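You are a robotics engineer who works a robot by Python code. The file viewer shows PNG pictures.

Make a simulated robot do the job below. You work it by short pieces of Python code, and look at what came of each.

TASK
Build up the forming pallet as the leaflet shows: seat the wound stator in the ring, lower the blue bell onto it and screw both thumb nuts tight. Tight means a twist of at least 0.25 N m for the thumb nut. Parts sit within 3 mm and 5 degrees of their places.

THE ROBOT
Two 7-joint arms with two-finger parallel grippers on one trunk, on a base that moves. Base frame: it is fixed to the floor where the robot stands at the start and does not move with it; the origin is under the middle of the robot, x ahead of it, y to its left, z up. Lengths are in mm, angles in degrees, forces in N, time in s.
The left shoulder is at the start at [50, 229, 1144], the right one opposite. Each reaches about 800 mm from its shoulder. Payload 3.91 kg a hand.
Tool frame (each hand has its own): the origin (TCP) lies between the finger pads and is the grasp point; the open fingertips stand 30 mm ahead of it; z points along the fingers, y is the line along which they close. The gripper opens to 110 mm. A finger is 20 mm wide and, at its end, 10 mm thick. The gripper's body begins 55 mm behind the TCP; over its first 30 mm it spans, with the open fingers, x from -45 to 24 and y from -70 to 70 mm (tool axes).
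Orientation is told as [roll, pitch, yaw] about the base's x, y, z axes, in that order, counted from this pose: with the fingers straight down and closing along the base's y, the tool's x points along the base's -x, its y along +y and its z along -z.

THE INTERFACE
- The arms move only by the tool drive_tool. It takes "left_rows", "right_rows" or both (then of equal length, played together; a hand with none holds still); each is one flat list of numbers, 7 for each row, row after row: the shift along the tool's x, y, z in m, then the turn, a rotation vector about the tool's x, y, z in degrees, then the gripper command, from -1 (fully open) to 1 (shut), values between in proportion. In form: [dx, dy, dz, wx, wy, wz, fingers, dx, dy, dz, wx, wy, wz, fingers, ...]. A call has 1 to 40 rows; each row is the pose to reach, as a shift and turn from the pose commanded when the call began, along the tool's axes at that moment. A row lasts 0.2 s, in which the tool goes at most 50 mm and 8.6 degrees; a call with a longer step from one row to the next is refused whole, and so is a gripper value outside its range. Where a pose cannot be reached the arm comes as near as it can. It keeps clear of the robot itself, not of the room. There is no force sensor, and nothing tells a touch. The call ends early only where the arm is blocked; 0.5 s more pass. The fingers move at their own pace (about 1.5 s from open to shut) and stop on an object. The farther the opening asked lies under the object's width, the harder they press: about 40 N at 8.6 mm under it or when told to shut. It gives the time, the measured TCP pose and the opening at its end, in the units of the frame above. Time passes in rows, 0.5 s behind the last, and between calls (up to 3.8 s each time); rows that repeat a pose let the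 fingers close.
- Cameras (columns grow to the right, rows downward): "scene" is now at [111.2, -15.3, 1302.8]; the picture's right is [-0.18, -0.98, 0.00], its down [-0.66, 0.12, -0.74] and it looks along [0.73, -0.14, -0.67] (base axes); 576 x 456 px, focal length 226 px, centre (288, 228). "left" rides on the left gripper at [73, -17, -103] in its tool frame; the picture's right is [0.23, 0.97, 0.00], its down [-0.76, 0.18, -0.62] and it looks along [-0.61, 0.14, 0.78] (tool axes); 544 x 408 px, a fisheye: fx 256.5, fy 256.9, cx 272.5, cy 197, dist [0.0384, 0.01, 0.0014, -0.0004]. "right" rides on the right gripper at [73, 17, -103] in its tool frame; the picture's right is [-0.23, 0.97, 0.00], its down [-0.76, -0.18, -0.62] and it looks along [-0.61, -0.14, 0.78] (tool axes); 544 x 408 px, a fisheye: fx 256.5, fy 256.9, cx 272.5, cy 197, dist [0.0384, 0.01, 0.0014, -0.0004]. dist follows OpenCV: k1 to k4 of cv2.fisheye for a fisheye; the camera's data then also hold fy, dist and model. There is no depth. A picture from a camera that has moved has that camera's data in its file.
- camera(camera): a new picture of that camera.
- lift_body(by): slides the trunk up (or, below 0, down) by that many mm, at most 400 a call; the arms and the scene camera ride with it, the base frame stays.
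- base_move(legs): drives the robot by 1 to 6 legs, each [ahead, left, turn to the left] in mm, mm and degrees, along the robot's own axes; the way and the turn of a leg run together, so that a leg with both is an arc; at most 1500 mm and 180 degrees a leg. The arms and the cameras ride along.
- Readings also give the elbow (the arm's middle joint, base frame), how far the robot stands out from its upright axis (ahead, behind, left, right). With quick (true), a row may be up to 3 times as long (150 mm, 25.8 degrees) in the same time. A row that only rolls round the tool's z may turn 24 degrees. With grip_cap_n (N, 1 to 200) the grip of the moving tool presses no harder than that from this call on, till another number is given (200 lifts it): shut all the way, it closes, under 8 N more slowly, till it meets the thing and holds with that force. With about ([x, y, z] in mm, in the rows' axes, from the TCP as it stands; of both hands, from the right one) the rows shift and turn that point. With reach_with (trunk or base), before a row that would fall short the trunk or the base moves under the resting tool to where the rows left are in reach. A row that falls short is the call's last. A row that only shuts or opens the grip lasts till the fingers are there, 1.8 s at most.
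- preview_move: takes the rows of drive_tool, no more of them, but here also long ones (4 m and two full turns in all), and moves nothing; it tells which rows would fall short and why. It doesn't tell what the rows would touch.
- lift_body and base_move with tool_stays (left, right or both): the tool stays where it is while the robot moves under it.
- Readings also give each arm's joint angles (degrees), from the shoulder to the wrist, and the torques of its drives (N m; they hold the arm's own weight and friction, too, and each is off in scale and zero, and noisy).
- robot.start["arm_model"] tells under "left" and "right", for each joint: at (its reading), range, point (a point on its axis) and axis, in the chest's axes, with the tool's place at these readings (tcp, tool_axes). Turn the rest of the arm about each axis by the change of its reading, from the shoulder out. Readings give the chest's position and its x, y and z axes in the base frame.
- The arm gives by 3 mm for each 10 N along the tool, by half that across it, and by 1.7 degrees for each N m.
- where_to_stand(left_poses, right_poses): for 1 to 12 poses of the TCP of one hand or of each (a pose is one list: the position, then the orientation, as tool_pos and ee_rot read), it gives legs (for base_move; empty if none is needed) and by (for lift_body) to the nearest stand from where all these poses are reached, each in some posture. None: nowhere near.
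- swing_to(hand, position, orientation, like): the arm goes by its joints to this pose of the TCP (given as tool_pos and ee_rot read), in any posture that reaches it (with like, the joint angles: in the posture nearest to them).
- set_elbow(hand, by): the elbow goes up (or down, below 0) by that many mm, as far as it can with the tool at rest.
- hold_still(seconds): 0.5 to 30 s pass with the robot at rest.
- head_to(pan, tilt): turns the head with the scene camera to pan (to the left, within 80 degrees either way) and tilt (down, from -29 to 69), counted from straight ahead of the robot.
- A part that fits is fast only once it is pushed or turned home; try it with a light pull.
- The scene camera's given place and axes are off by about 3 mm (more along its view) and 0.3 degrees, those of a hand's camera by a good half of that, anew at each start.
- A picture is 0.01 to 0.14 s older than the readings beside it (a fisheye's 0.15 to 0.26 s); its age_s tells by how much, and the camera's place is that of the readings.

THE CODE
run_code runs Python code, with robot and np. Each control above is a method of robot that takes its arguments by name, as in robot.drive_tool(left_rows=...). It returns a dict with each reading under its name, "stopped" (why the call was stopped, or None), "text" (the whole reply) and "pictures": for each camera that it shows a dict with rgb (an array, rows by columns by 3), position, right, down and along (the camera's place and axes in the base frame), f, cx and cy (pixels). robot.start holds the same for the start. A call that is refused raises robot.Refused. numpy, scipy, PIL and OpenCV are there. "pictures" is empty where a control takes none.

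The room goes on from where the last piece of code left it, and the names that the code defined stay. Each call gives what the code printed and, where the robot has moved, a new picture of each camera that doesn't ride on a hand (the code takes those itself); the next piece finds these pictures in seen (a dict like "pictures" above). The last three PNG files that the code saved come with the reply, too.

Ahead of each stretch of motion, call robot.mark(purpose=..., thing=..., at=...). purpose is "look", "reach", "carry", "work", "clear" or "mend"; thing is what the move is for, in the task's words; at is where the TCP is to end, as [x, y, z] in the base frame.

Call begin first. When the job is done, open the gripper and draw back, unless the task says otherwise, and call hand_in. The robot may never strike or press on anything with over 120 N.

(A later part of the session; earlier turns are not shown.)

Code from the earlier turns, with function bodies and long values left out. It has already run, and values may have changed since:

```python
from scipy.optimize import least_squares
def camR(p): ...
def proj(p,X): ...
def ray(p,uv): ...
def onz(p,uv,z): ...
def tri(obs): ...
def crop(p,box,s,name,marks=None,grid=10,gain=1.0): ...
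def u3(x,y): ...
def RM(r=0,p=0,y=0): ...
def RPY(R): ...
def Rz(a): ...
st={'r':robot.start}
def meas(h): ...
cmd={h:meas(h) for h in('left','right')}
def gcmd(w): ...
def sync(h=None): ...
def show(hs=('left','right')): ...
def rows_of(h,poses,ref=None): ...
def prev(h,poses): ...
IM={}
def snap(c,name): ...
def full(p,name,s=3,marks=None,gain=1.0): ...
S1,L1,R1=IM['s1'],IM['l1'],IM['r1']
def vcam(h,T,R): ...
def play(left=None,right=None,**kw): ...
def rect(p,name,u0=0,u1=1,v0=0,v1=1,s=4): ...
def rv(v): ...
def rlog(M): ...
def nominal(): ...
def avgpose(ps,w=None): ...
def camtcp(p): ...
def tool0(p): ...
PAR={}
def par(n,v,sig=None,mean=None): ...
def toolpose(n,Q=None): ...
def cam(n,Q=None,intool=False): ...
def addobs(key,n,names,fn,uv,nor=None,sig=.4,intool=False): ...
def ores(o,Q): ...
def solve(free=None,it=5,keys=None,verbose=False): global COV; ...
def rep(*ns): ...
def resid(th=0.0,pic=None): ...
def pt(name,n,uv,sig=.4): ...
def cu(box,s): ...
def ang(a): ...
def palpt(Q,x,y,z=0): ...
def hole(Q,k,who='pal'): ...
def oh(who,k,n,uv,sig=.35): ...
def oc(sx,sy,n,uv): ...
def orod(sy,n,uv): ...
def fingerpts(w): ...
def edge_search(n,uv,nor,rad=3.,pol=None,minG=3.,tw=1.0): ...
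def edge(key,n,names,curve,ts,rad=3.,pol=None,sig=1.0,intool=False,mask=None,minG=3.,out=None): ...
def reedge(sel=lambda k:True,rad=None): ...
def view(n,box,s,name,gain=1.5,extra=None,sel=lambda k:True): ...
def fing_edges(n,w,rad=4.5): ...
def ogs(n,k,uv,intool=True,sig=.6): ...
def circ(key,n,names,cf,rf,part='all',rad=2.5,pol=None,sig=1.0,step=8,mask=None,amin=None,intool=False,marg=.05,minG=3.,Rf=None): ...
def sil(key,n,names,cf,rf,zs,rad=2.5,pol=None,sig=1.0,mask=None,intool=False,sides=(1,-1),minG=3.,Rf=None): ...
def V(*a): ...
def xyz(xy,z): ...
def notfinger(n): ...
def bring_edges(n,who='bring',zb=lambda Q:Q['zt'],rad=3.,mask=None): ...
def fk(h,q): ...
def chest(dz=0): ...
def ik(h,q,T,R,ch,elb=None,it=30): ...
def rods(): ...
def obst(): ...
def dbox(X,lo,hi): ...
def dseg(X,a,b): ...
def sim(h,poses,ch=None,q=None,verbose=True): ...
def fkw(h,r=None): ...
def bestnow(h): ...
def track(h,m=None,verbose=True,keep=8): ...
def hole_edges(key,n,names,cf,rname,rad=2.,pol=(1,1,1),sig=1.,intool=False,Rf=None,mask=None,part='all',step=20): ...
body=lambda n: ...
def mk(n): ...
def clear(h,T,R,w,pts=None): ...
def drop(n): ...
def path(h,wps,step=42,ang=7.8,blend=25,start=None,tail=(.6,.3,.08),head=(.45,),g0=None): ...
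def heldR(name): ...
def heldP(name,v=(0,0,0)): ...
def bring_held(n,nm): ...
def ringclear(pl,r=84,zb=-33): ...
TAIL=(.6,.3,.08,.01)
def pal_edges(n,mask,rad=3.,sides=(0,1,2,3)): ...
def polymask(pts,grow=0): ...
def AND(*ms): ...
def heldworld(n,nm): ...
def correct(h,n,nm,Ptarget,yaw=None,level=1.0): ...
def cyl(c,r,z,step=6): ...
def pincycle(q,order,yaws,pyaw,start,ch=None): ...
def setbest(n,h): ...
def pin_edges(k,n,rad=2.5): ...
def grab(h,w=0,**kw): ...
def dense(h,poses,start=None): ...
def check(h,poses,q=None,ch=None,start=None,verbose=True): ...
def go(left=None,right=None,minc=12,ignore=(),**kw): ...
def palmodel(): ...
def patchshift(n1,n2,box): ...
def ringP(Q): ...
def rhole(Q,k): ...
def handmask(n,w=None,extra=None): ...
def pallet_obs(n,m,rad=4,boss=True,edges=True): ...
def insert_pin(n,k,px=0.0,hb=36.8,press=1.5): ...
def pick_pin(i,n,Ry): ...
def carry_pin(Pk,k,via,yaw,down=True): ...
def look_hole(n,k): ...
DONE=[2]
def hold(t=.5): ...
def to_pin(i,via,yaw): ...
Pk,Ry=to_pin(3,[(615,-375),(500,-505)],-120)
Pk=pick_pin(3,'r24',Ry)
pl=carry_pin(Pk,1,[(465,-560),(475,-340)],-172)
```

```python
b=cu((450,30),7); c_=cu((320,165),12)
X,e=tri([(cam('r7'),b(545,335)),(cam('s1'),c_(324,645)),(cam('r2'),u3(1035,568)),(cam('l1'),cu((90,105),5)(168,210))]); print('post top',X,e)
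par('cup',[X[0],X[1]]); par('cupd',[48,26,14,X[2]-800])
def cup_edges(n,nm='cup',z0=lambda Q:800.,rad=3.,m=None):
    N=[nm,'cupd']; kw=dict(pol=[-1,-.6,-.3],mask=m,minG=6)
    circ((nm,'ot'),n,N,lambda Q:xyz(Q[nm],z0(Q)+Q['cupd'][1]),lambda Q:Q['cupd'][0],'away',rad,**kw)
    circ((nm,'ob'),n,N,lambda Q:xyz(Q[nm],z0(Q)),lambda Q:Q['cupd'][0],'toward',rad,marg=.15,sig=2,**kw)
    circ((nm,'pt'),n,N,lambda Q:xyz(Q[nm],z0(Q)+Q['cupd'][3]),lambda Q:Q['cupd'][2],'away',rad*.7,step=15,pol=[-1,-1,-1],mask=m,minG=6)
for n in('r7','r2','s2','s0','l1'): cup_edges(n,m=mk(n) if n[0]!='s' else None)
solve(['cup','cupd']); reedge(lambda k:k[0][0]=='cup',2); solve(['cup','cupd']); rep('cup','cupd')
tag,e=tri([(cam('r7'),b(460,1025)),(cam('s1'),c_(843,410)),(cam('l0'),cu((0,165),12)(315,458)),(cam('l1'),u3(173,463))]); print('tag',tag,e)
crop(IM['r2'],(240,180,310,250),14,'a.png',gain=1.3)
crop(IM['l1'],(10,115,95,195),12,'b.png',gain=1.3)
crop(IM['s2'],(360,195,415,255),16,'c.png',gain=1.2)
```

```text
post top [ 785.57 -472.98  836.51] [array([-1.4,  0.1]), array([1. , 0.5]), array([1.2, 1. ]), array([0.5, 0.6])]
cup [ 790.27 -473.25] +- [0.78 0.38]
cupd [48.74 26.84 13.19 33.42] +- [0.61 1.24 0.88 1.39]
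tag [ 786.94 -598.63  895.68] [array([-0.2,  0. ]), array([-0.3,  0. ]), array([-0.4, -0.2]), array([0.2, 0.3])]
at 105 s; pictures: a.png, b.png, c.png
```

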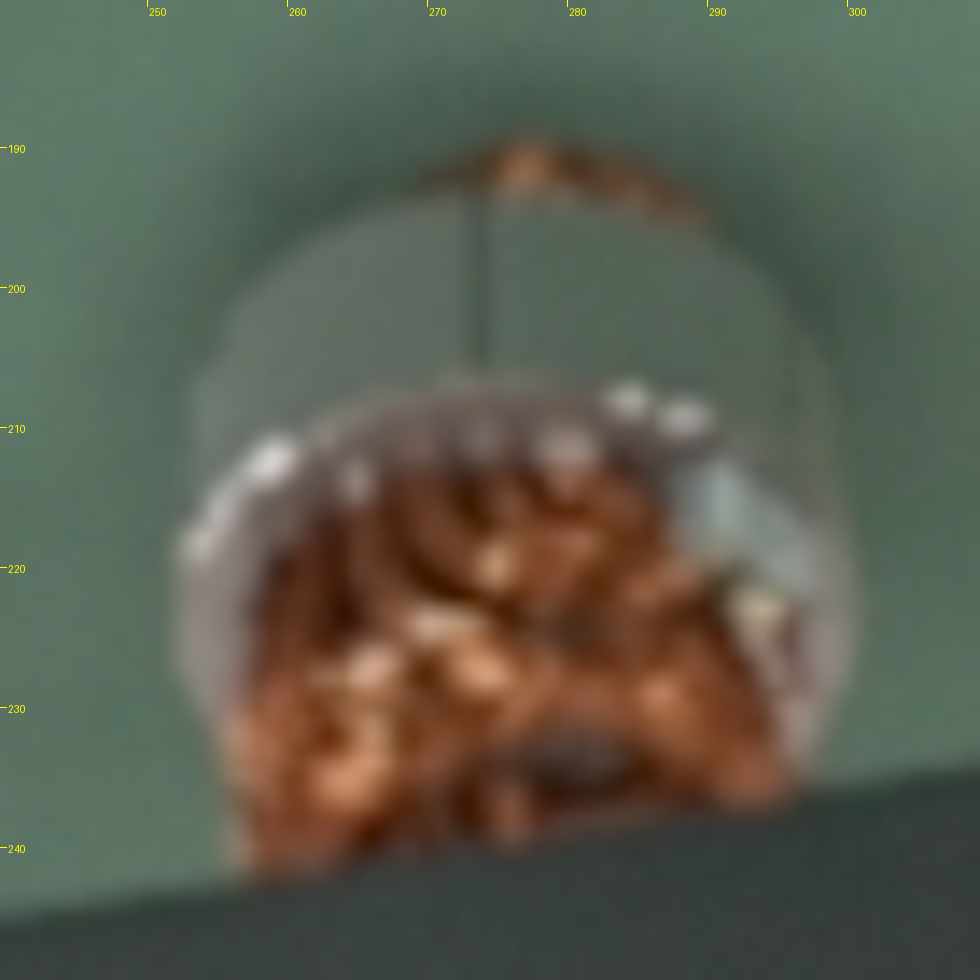

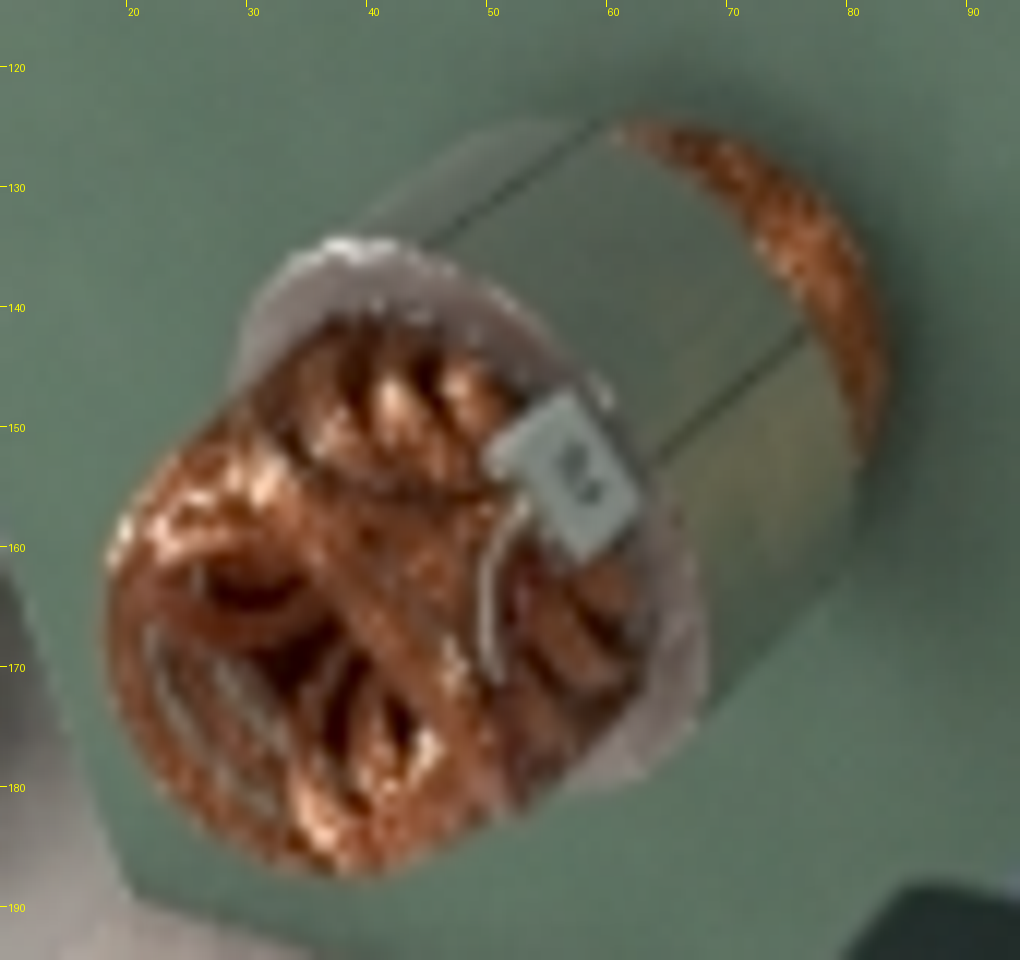

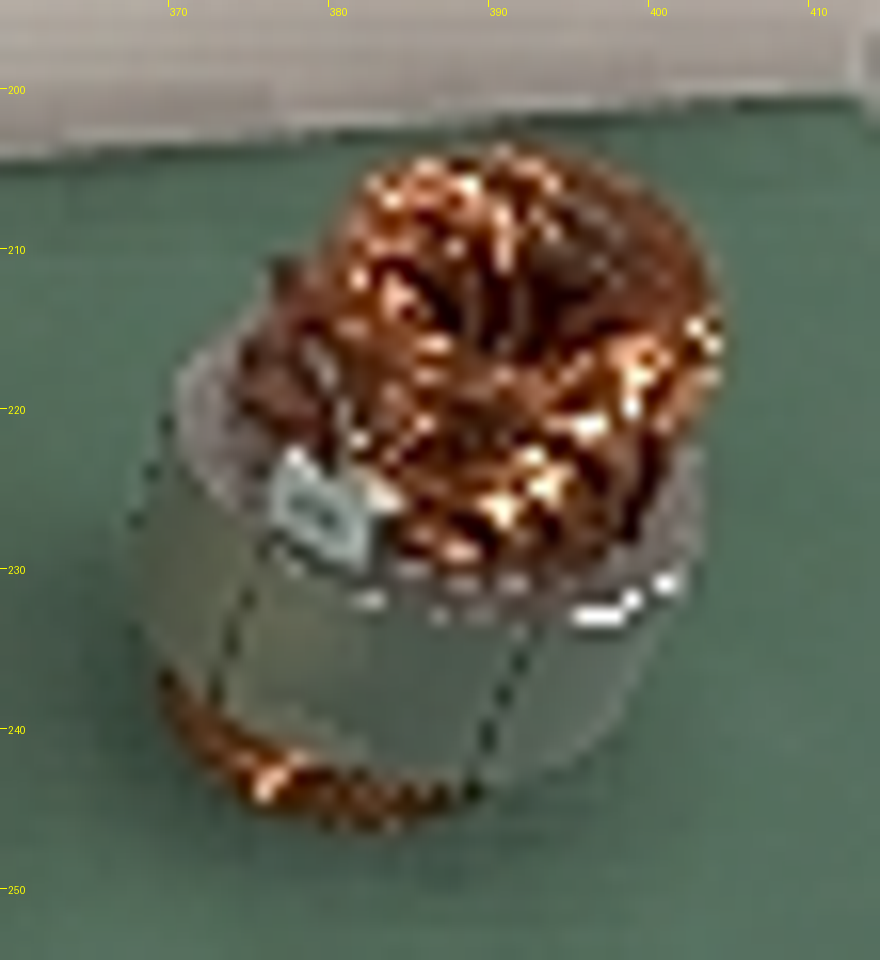

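```python
def picks(n,box,s,pts): f=cu(box,s); return cam(n),np.array([f(*p) for p in pts])
top=[picks('l1',(10,115),12,[(240,340),(275,268),(340,237),(420,243),(500,285),(600,385),(670,510),(703,610),(705,700),(650,770),(580,790)]),
picks('r2',(240,180),14,[(172,620),(190,540),(260,450),(380,395),(480,380),(620,385),(740,430),(830,520),(866,620),(845,700)]),
picks('r7',(450,30),7,[(172,1290),(190,1205),(245,1130),(330,1045),(440,975),(500,965),(555,1000),(570,1050)]),
picks('s1',(320,165),12,[(718,340),(745,400),(800,445),(900,480),(1020,502),(1110,490),(1165,430)])]
bot=[picks('l1',(10,115),12,[(530,120),(600,122),(680,165),(750,240),(808,335),(850,430)]),picks('r2',(240,180),14,[(200,390),(245,305),(350,220),(475,193),(620,205),(730,250),(810,320)]),
picks('r7',(450,30),7,[(68,1130),(80,1062),(122,995),(200,910),(305,850),(360,848)]),picks('s1',(320,165),12,[(680,530),(745,590),(850,635),(970,648),(1050,635)])]
def rr(x): return np.concatenate([np.linalg.norm(onz(c,uv,z)[:,:2]-x[:2],axis=1)-x[2] for L_,z in((top,x[4]),(bot,x[3])) for c,uv in L_])
s_=least_squares(rr,[815,-640,55,830,885],loss='soft_l1'); print(s_.x,np.std(s_.fun)); ST=s_.x
print('tag angle',np.degrees(np.arctan2(tag[1]-ST[1],tag[0]-ST[0])),np.linalg.norm(tag[:2]-ST[:2]))
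ex=np.vstack([cyl(ST,ST[2],ST[3]),cyl(ST,ST[2],ST[4]),cyl(ST,45,800),cyl(ST,45,ST[4]+25),cyl(ST,45,ST[4]+55)])
view('r7',(450,135,544,255),10,'a.png',extra=ex,gain=1.3);view('l1',(10,115,95,195),12,'b.png',extra=ex,gain=1.3);view('s0',(385,140,445,200),16,'c.png',extra=ex,gain=1.2)
```

```text
[ 812.06 -645.34   56.78  835.61  883.63] 1.2257304794520758
tag angle 118.26025771607245 53.038025010425606
at 105 s; pictures: a.png, b.png, c.png
```

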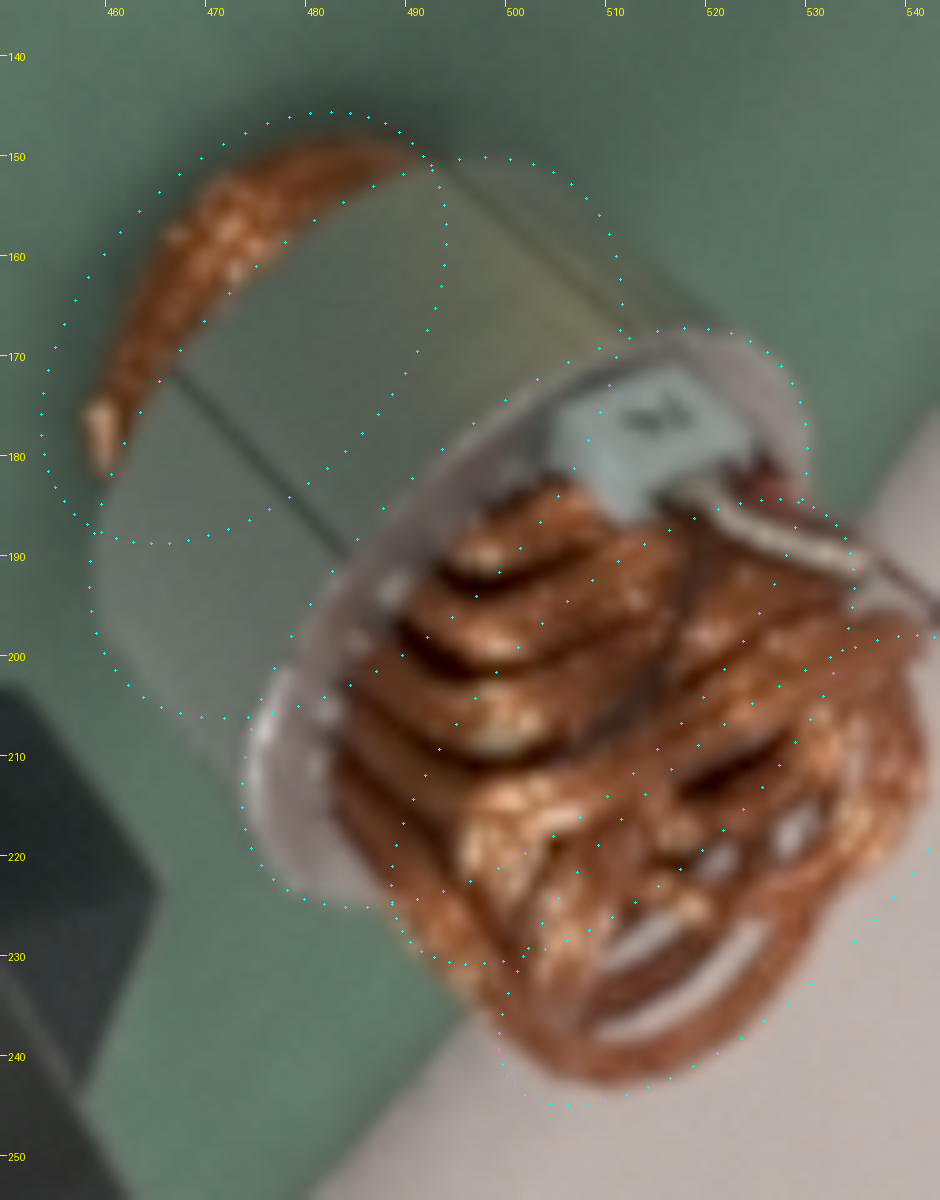

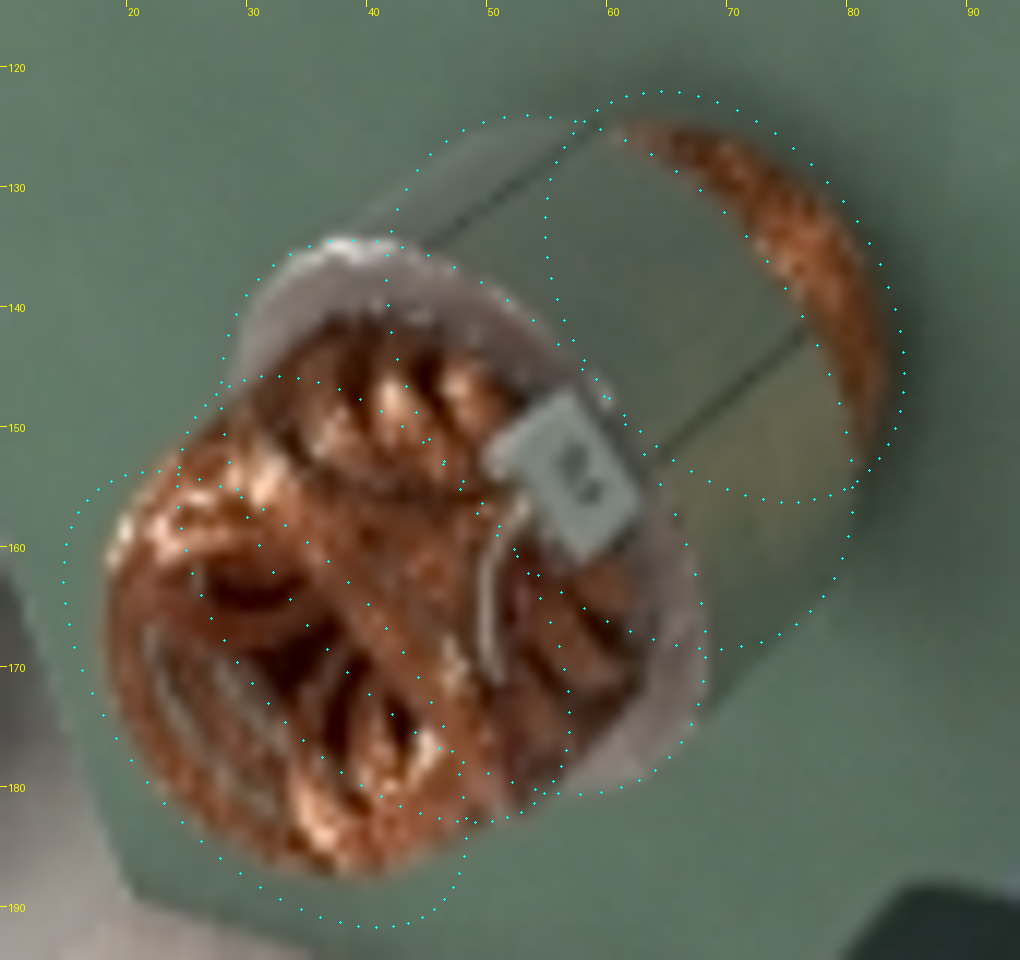

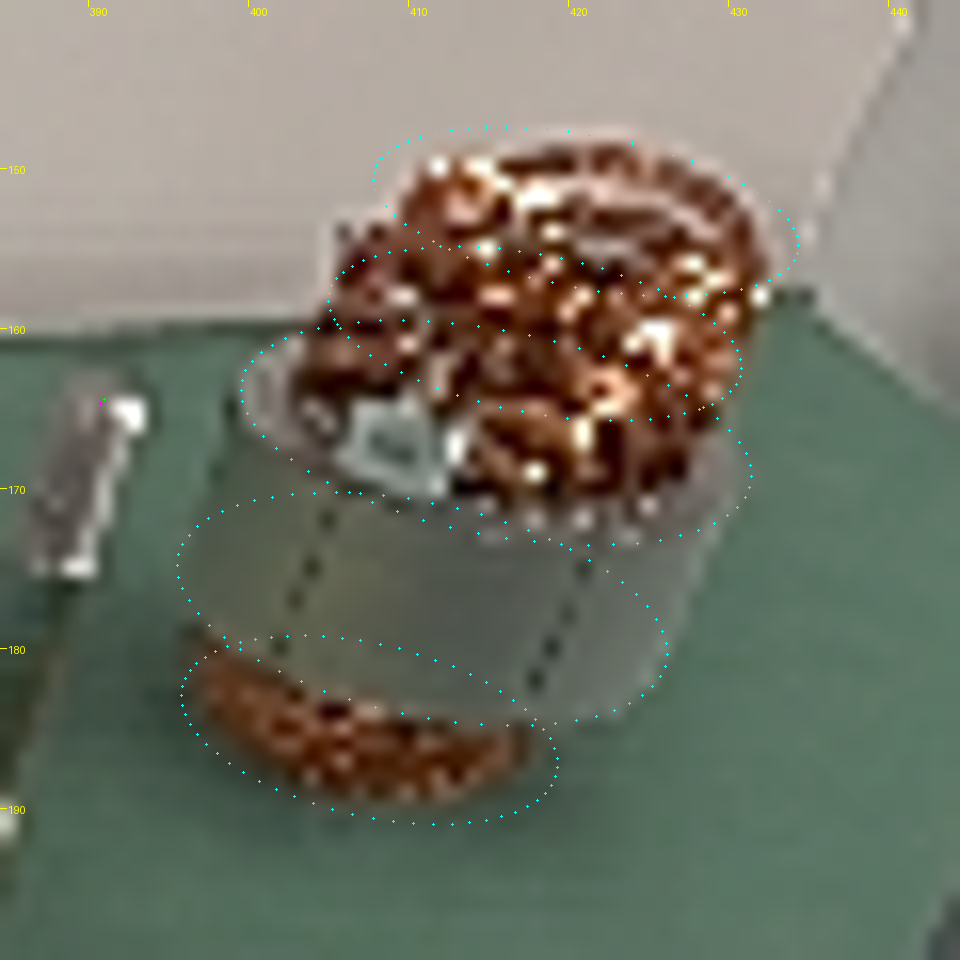

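```python
c=cam('l5',intool=True)
for uv in((248,160),(256,159),(302,169),(293,166),(260,137),(289,142)):
    d=ray(c,uv)[0]; print(uv,c['position']+d*(10-c['position'][0])/d[0])
snap('left','l19'); n='l19'; m=handmask(n)
def sr_edges(n,nm,m,cf=None,intool=False,Rf=None,rad=3.,N=None):
    N=N or [nm,'srd']; cf=cf or (lambda v:(lambda Q:Q[nm][:3]+V(*v(Q)))); kw=dict(mask=m,intool=intool,Rf=Rf,step=5,minG=8)
    circ((nm,'ot'),n,N,cf(lambda Q:(0,0,-.5)),lambda Q:Q['srd'][0],'away',rad,pol=[-1,-.7,-.8],**kw)
    circ((nm,'bt'),n,N,cf(lambda Q:(0,0,-Q['srd'][3])),lambda Q:Q['srd'][2],'all',rad,pol=[1,.8,.9],**kw)
    circ((nm,'st'),n,N,cf(lambda Q:(0,0,0)),lambda Q:Q['srd'][1],'faraway',rad*.7,pol=[1,1,1],sig=1.5,**kw)
PAR['srd'][1]=57
sr_edges(n,'sr',m); solve(['sr','srd','n_'+n]); reedge(lambda k:k[1]==n,2); solve(['sr','srd','n_'+n]); rep('sr','srd','n_'+n); resid(0,n)
T,R=toolpose(n); print('ring in tool',R.T@(PAR['sr']-T),T,cmd['left'][0])
view(n,(165,25,375,215),7,'a.png')
```

```text
(248, 160) [ 10.   -13.47  -0.36]
(256, 159) [10.   -9.73  2.  ]
(302, 169) [10.   13.37  1.49]
(293, 166) [10.    8.81  2.53]
(260, 137) [10.   -8.85 27.06]
(289, 142) [10.    8.18 28.64]
sr [550.61 215.15 851.9 ] +- [0.3  0.41 0.75]
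srd [62.48 57.   49.45  8.43 64.  ] +- [ 0.31  0.37  0.28  0.53 50.  ]
n_l19 [ 0.13 -0.15 -0.1  -0.01 -0.01 -0.  ] +- [0.34 0.32 0.33 0.08 0.08 0.08]
(('sr', 'ot'), 'l19') rms 0.45 med -0.03 n 43
(('sr', 'bt'), 'l19') rms 0.25 med 0.02 n 57
(('sr', 'st'), 'l19') rms 0.35 med -0.11 n 35
ring in tool [-0.09 -1.91 53.15] [548.96 214.55 905.05] [549.97 214.43 905.17]
at 105 s; pictures: a.png
```

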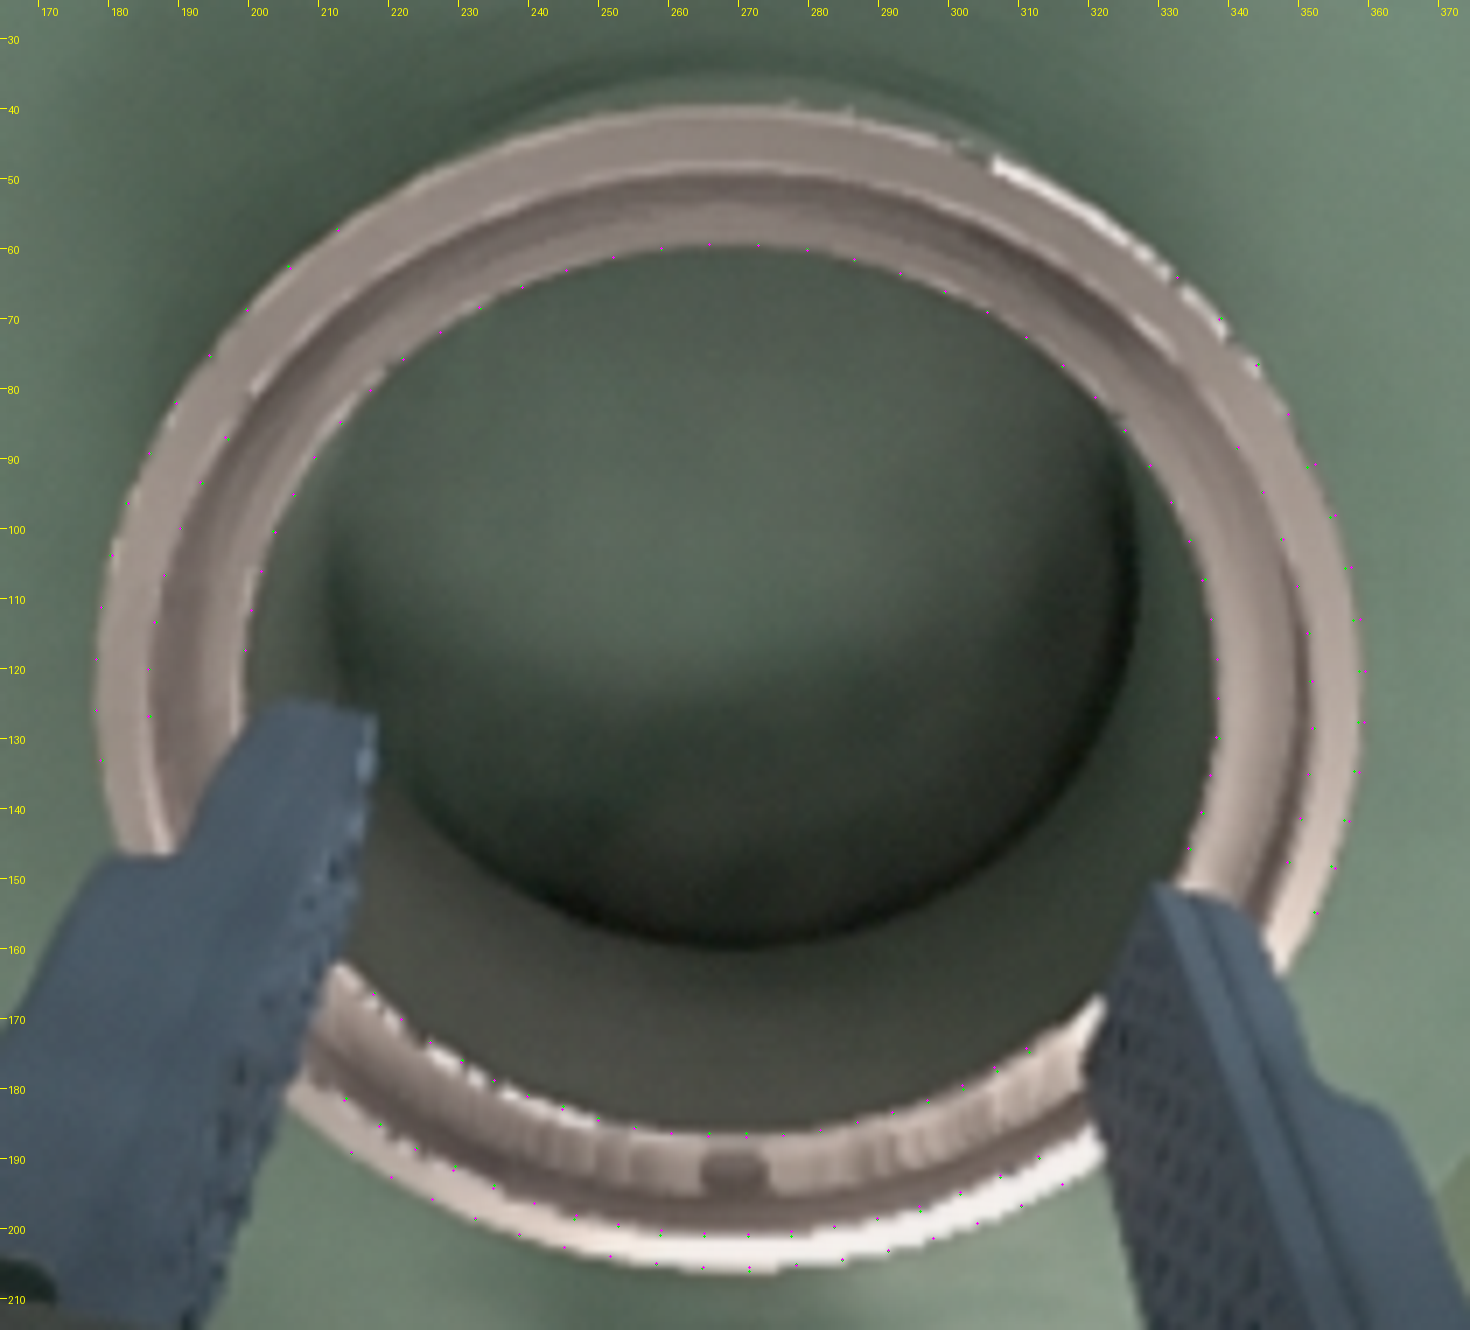

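```python
robot.mark(purpose='clear',thing='pin',at=[650,-470,1060])
play(right=[(cmd['right'][0],cmd['right'][1],23)],quiet=True)
c0=cmd['right'][0]
pr=path('right',[(xyz(c0,1045),None,26),(V(600,-265,1045),RM(0,0,-150)),(V(660,-470,1060),RM(0,0,-124),48)],blend=35,tail=TAIL)
Tg=cmd['left'][0]+xyz(PAR['sr'],856)-T; Rg=RM(0,0,100)
pl=path('left',[(Tg+V(0,0,30),Rg,68),(Tg,None,70,9)],step=12,tail=TAIL)
pl=[(cmd['left'][0],cmd['left'][1],66)]*(len(pr)-len(pl))+pl
go(left=pl,right=pr); track('left'); track('right'); snap('left','l20'); snap('scene','s13'); snap('right','r27')
n='l20'; m=handmask(n); sr_edges(n,'sr',m); solve(['n_'+n]); reedge(lambda k:k[1]==n,2); solve(['n_'+n]); resid(0,n)
T,R=toolpose(n); print('ring in tool',R.T@(PAR['sr']-T))
view(n,(120,0,420,260),5,'a.png'); crop(IM['s13'],(225,260,365,385),9,'b.png',gain=1.3)
```

```text
left 16 rows; err 0.0 q [  85.   69. -124.  102. -102.   52.  -42.] margins [ 79.  73.  23.  36.  62.  55. 129.] elbow [ 355.  344. 1234.] {'body': 73, 'wrist': 86, 'cam': 149, 'fing': 107, 'fore': 136, 'upper': 263}
right 16 rows; err 0.0 q [ 94.  55. -97.  95. -88.  86. -17.] margins [76. 38. 35. 28. 52. 29. 83.] elbow [ 414. -642. 1269.] {'body': 28, 'wrist': 18, 'cam': 19, 'fing': 36, 'fore': 32, 'upper': 115}
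t 109.8 stopped None base [176.8, -169.3, -0.5] chest z 1254.5
  left [551.7 216.4 856.1] [0.1, -0.1, 100.0] w 70.0 | meas-cmd [ 0.09  1.38 -0.01] [0.08 0.12 0.  ]
    q [84.2, 69.2, -123.4, 101.5, -101.6, 52.8, -42.7] tq [7.96, 1.14, 6.07, 0.09, 0.02, -0.02, 0.09] elb [353.2, 344.7, 1231.5]
  right [ 658.9 -471.8 1058.9] [0.3, -0.2, -123.8] w 47.5 | meas-cmd [-1.1 -1.8 -1.1] [-0.33 -0.14  0.2 ]
    q [94.0, 55.3, -96.6, 94.8, -88.2, 86.7, -17.2] tq [12.89, -1.33, 5.97, 0.67, -0.06, 0.09, -0.02] elb [413.0, -643.1, 1266.3]
track left [-0.15  0.29  0.    0.01  0.03  0.01] resid [-0.43  0.96 -0.11] [ 0.06  0.09 -0.01]
track right [-0.67 -0.22 -0.17 -0.05  0.01  0.  ] resid [-0.93 -0.55 -0.82] [-0.21 -0.04  0.19]
(('sr', 'ot'), 'l20') rms 0.76 med 0.38 n 23
(('sr', 'bt'), 'l20') rms 0.55 med -0.02 n 33
(('sr', 'st'), 'l20') rms 0.91 med 0.08 n 15
ring in tool [0.73 0.46 4.3 ]
at 110 s; pictures: scene, a.png, b.png
```

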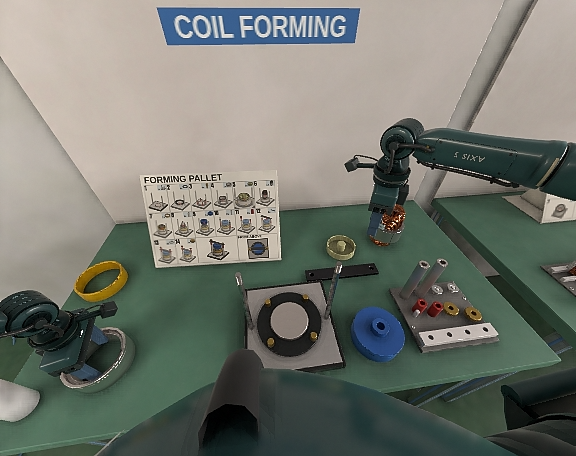

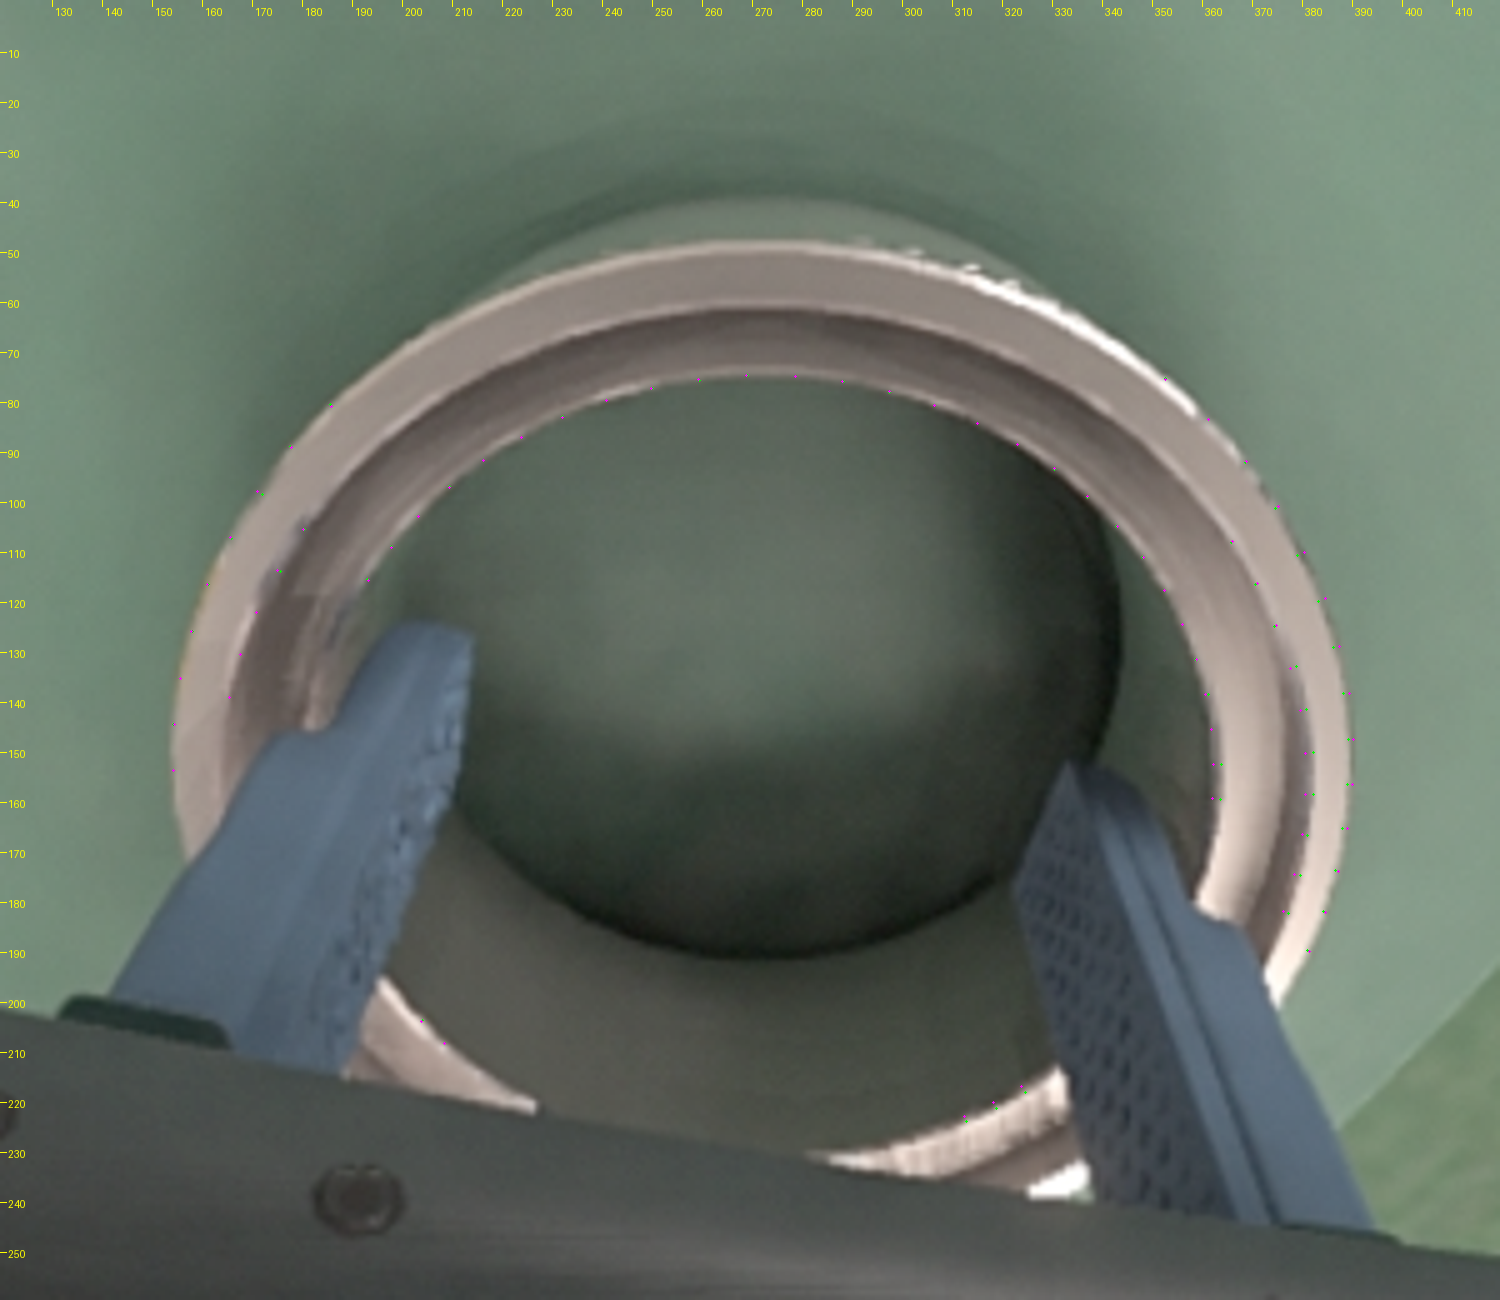

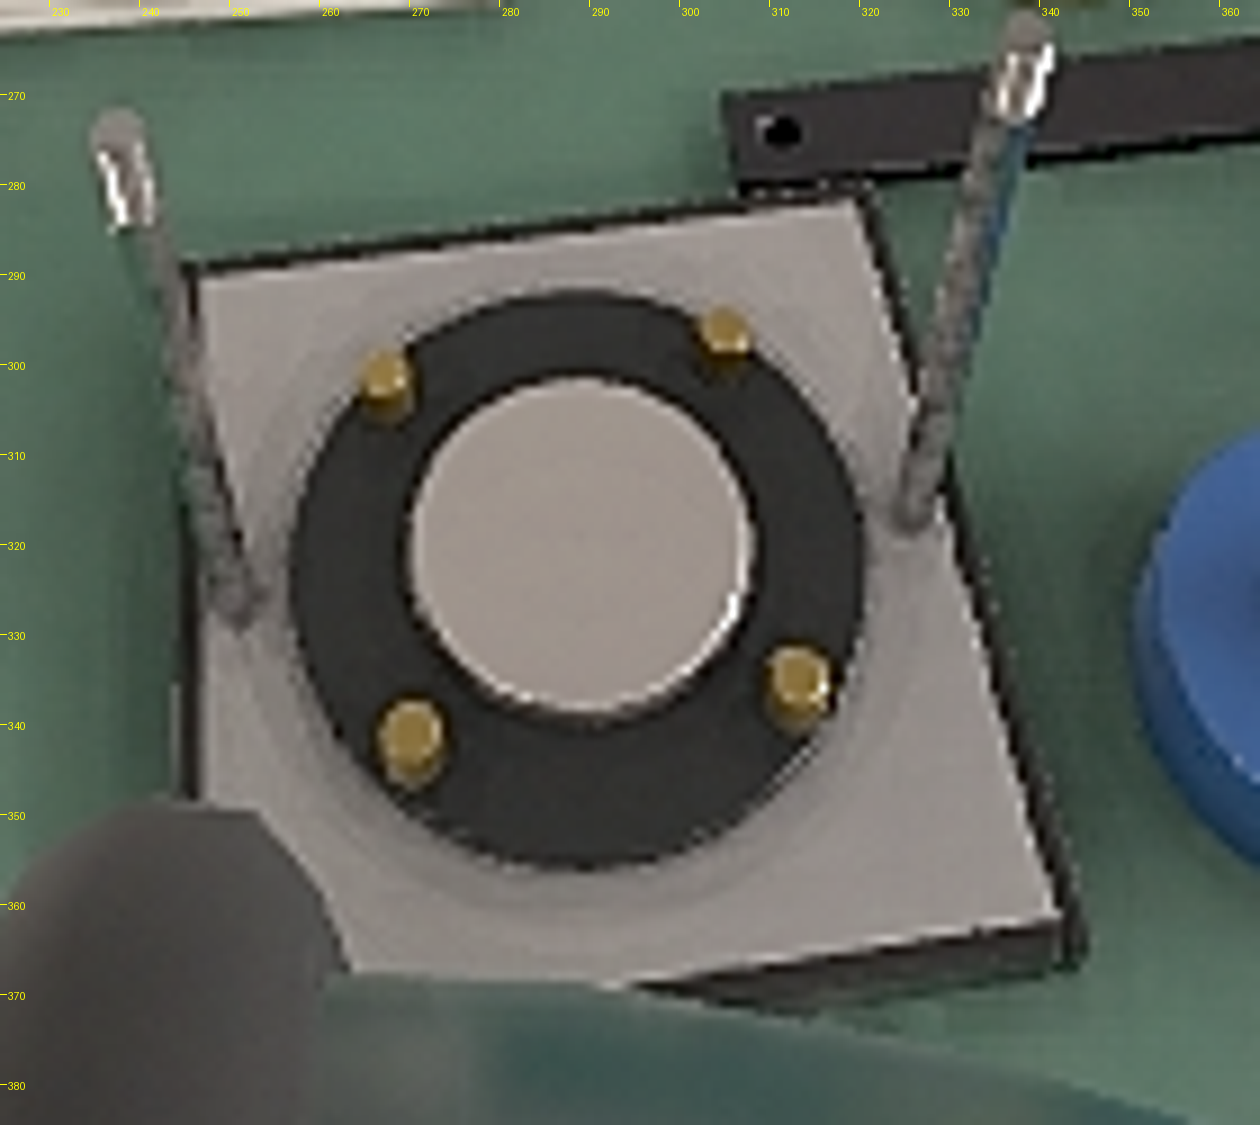

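```python
def partclear(pl,r,zb):
    X,rs=obst(); m=999
    for T,R,_ in pl:
        dr=np.linalg.norm(X[:,:2]-T[:2],axis=1)-r-rs; dz=np.maximum(T[2]+zb-X[:,2],X[:,2]-T[2])
        m=min(m,np.min(np.where((dr>0)&(dz>0),np.hypot(dr,dz),np.maximum(dr,dz))))
    return round(m)
d=R.T@(PAR['sr']-T); Tg=cmd['left'][0]+R@V(d[0]*.9,d[1],0); Rg=cmd['left'][1]
robot.mark(purpose='reach',thing='steel ring',at=list(Tg))
play(left=[(Tg,Rg,72),(Tg,Rg,96)]); snap('left','l21'); w=st['r']['left_width']; assert 74<w<82
pc=PAR['pal'][:3]; Tp=xyz(pc+V(.3,.3,0),888); Rp=RM(0,0,117)
robot.mark(purpose='carry',thing='steel ring',at=list(Tp))
go(left=path('left',[(Tg+V(0,0,25),None)],step=10)); snap('left','l22')
print('shift in hand',patchshift('l21','l22',(230,42,310,78)),patchshift('l21','l22',(355,110,392,170)))
crop(IM['l22'],(120,0,420,260),4,'a.png',gain=1.3)
pl=path('left',[(V(552,170,1100),None),(V(554,-40,1140),RM(0,0,110)),(xyz(Tp,1140),Rp),(xyz(Tp,950),None,None,34),(xyz(Tp,907),None,None,18)],blend=45,step=36,tail=TAIL)
check('left',pl); print(partclear(dense('left',pl),63,-61))
```

```text
t 115.2 stopped None base [176.8, -169.3, -0.5] chest z 1254.5
  left [551.3 216.3 856.1] [0.1, -0.2, 100.0] w 78.3 | meas-cmd [ 0.17  1.72 -0.02] [ 0.17  0.11 -0.01]
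    q [84.3, 69.2, -123.4, 101.6, -101.7, 53.0, -42.5] tq [8.12, 0.02, 6.58, 0.8, 0.33, -0.38, 0.13] elb [353.2, 344.7, 1231.5]
left 6 rows; err 0.0 q [  87.   72. -122.  105. -101.   57.  -43.] margins [ 83.  75.  24.  39.  62.  58. 129.] elbow [ 340.  348. 1239.] {'body': 73, 'wrist': 88, 'cam': 151, 'fing': 109, 'fore': 138, 'upper': 263}
t 116.7 stopped None base [176.8, -169.3, -0.5] chest z 1255.5
  left [551.7 216.6 877. ] [0.2, -0.1, 100.0] w 78.3 | meas-cmd [ 0.57  2.02 -4.12] [ 0.05  0.19 -0.01]
    q [86.5, 71.4, -122.1, 104.2, -101.2, 56.3, -43.0] tq [12.96, 0.59, 10.57, 0.8, -0.06, -0.07, 0.13] elb [340.3, 345.4, 1235.5]
shift in hand [ 0.02 -0.04] [0.04 0.24]
left 29 rows; err 0.0 q [  88.   -3. -118.   87.  -90.   62.   28.] margins [ 58.  20.  25.  22.  63.  25. 129.] elbow [ 536.   27. 1237.] {'body': 36, 'wrist': 49, 'cam': 39, 'fing': 61, 'fore': 48, 'upper': 189}
21
at 117 s; pictures: scene, a.png
```

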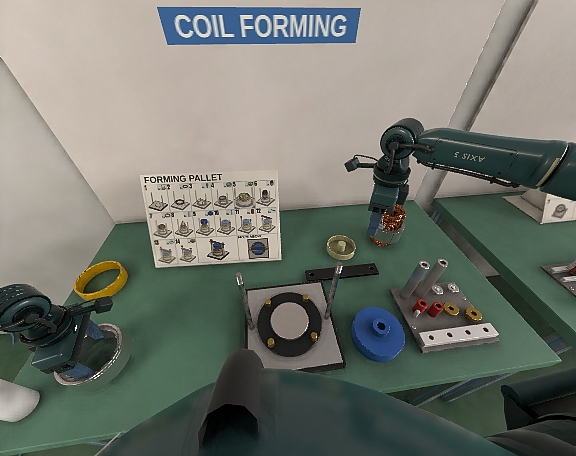

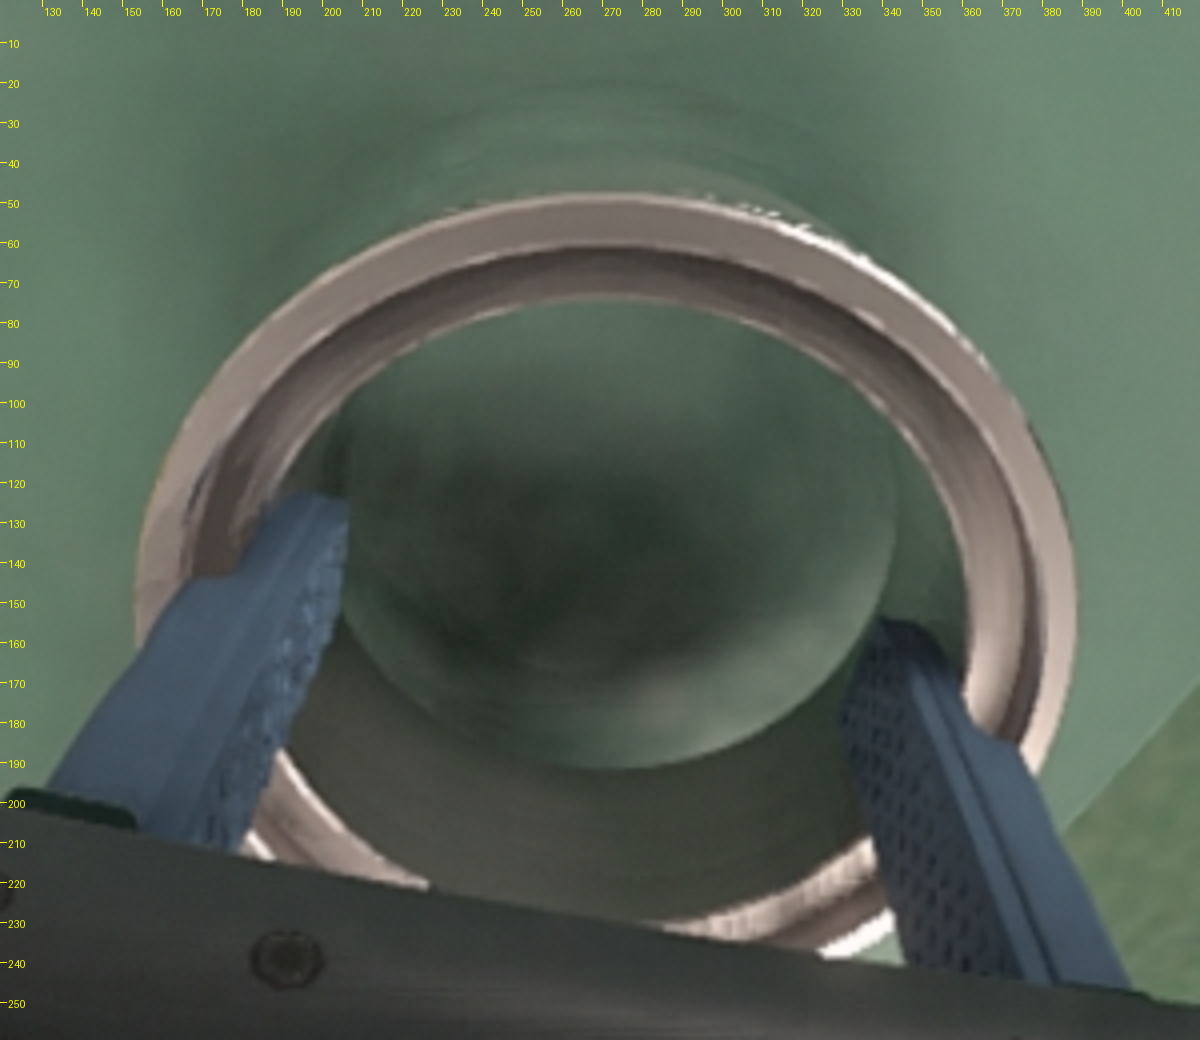

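```python
robot.mark(purpose='carry',thing='steel ring',at=[552.8,-238.4,888])
print(partclear(dense('left',pl),63,-56))
go(left=pl)
p=snap('left','l23'); full(p,'a.png',2,gain=1.4)
```

```text
26
left 29 rows; err 0.0 q [  88.   -3. -118.   87.  -90.   62.   28.] margins [ 58.  20.  25.  22.  63.  25. 129.] elbow [ 536.   27. 1237.] {'body': 36, 'wrist': 49, 'cam': 39, 'fing': 61, 'fore': 48, 'upper': 189}
t 122.9 stopped None base [176.8, -169.3, -0.5] chest z 1256.4
  left [ 552.3 -239.4  901.1] [0.0, -0.2, 117.1] w 78.3 | meas-cmd [-0.5  -1.01 -5.9 ] [0.18 0.09 0.1 ]
    q [87.5, -2.7, -118.3, 86.3, -90.8, 61.9, 27.2] tq [17.38, -0.57, 11.24, -0.78, 0.03, 0.09, 0.04] elb [534.7, 27.4, 1235.6]
at 123 s; pictures: scene, a.png
```

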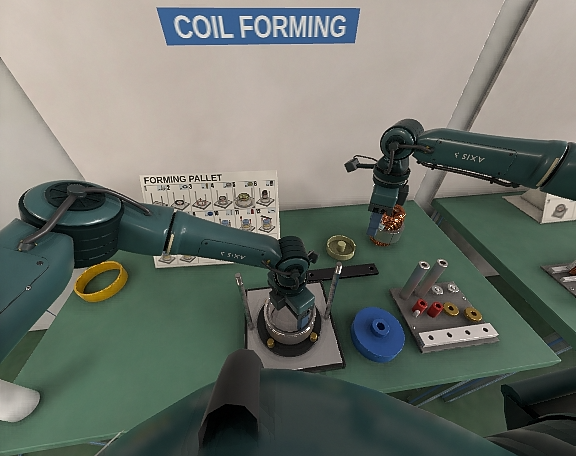

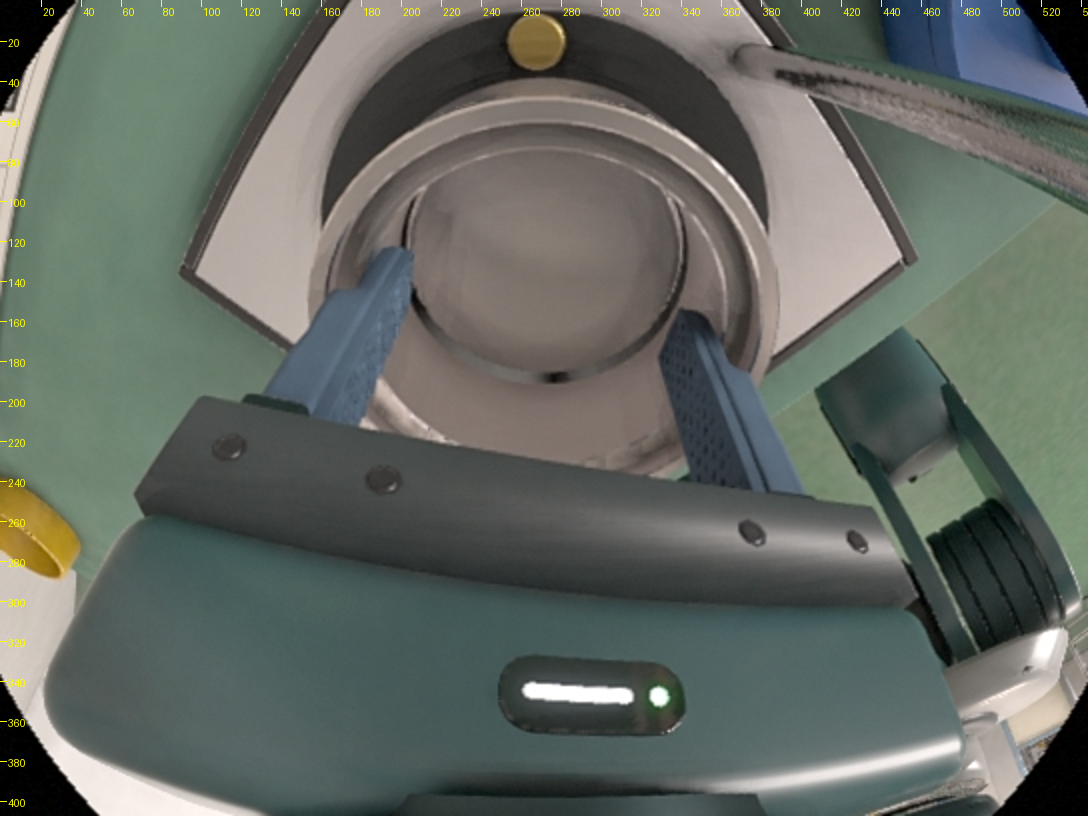

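```python
n='l23'
par('hs',[0.6,0,4.3,0,0,0],[3,3,3,1,1,.001])
ringpts=np.vstack([cyl((0.6,0),63,z,10) for z in (4.3,56)])
m=handmask(n); m2=handmask(n,extra=ringpts)
for rad in (4,2.5):
    sr_edges(n,'hs',m,cf=lambda v:heldP('hs',v),intool=True,Rf=heldR('hs'),rad=rad)
    pallet_obs(n,m2,rad,boss=False)
    solve(['hs','n_'+n])
rep('hs','n_'+n); resid(0,n)
print(heldworld(n,'hs')[0],PAR['pal'])
view(n,(80,0,470,250),3,'a.png',extra=cyl(PAR['pal'],PAR['boss'][0],PAR['pal'][2]+PAR['boss'][1]))
crop(IM[n],(180,50,370,210),6,'b.png',gain=1.3)
```

```text
hs [ 0.69 -0.13  4.26  0.16  0.16  0.  ] +- [0.13 0.19 0.52 0.68 0.76 0.  ]
n_l23 [ 0.29  0.23  0.62 -0.   -0.02 -0.03] +- [0.17 0.17 0.23 0.07 0.07 0.07]
(('hs', 'ot'), 'l23') rms 0.30 med -0.19 n 10
(('hs', 'bt'), 'l23') rms 0.52 med 0.06 n 25
(('hs', 'st'), 'l23') rms 1.10 med 0.31 n 13
(('bringP', 'ot'), 'l23') rms 0.25 med -0.14 n 38
(('pal', 'e', 0), 'l23') rms 0.44 med 0.41 n 21
(('pal', 'e', 1), 'l23') rms 0.05 med 0.02 n 7
(('pal', 'e', 2), 'l23') rms 0.32 med 0.30 n 11
(('pal', 'e', 3), 'l23') rms 0.25 med 0.18 n 16
[ 553.11 -238.87  896.76] [ 552.5  -238.69  822.87   -3.44]
at 123 s; pictures: a.png, b.png
```

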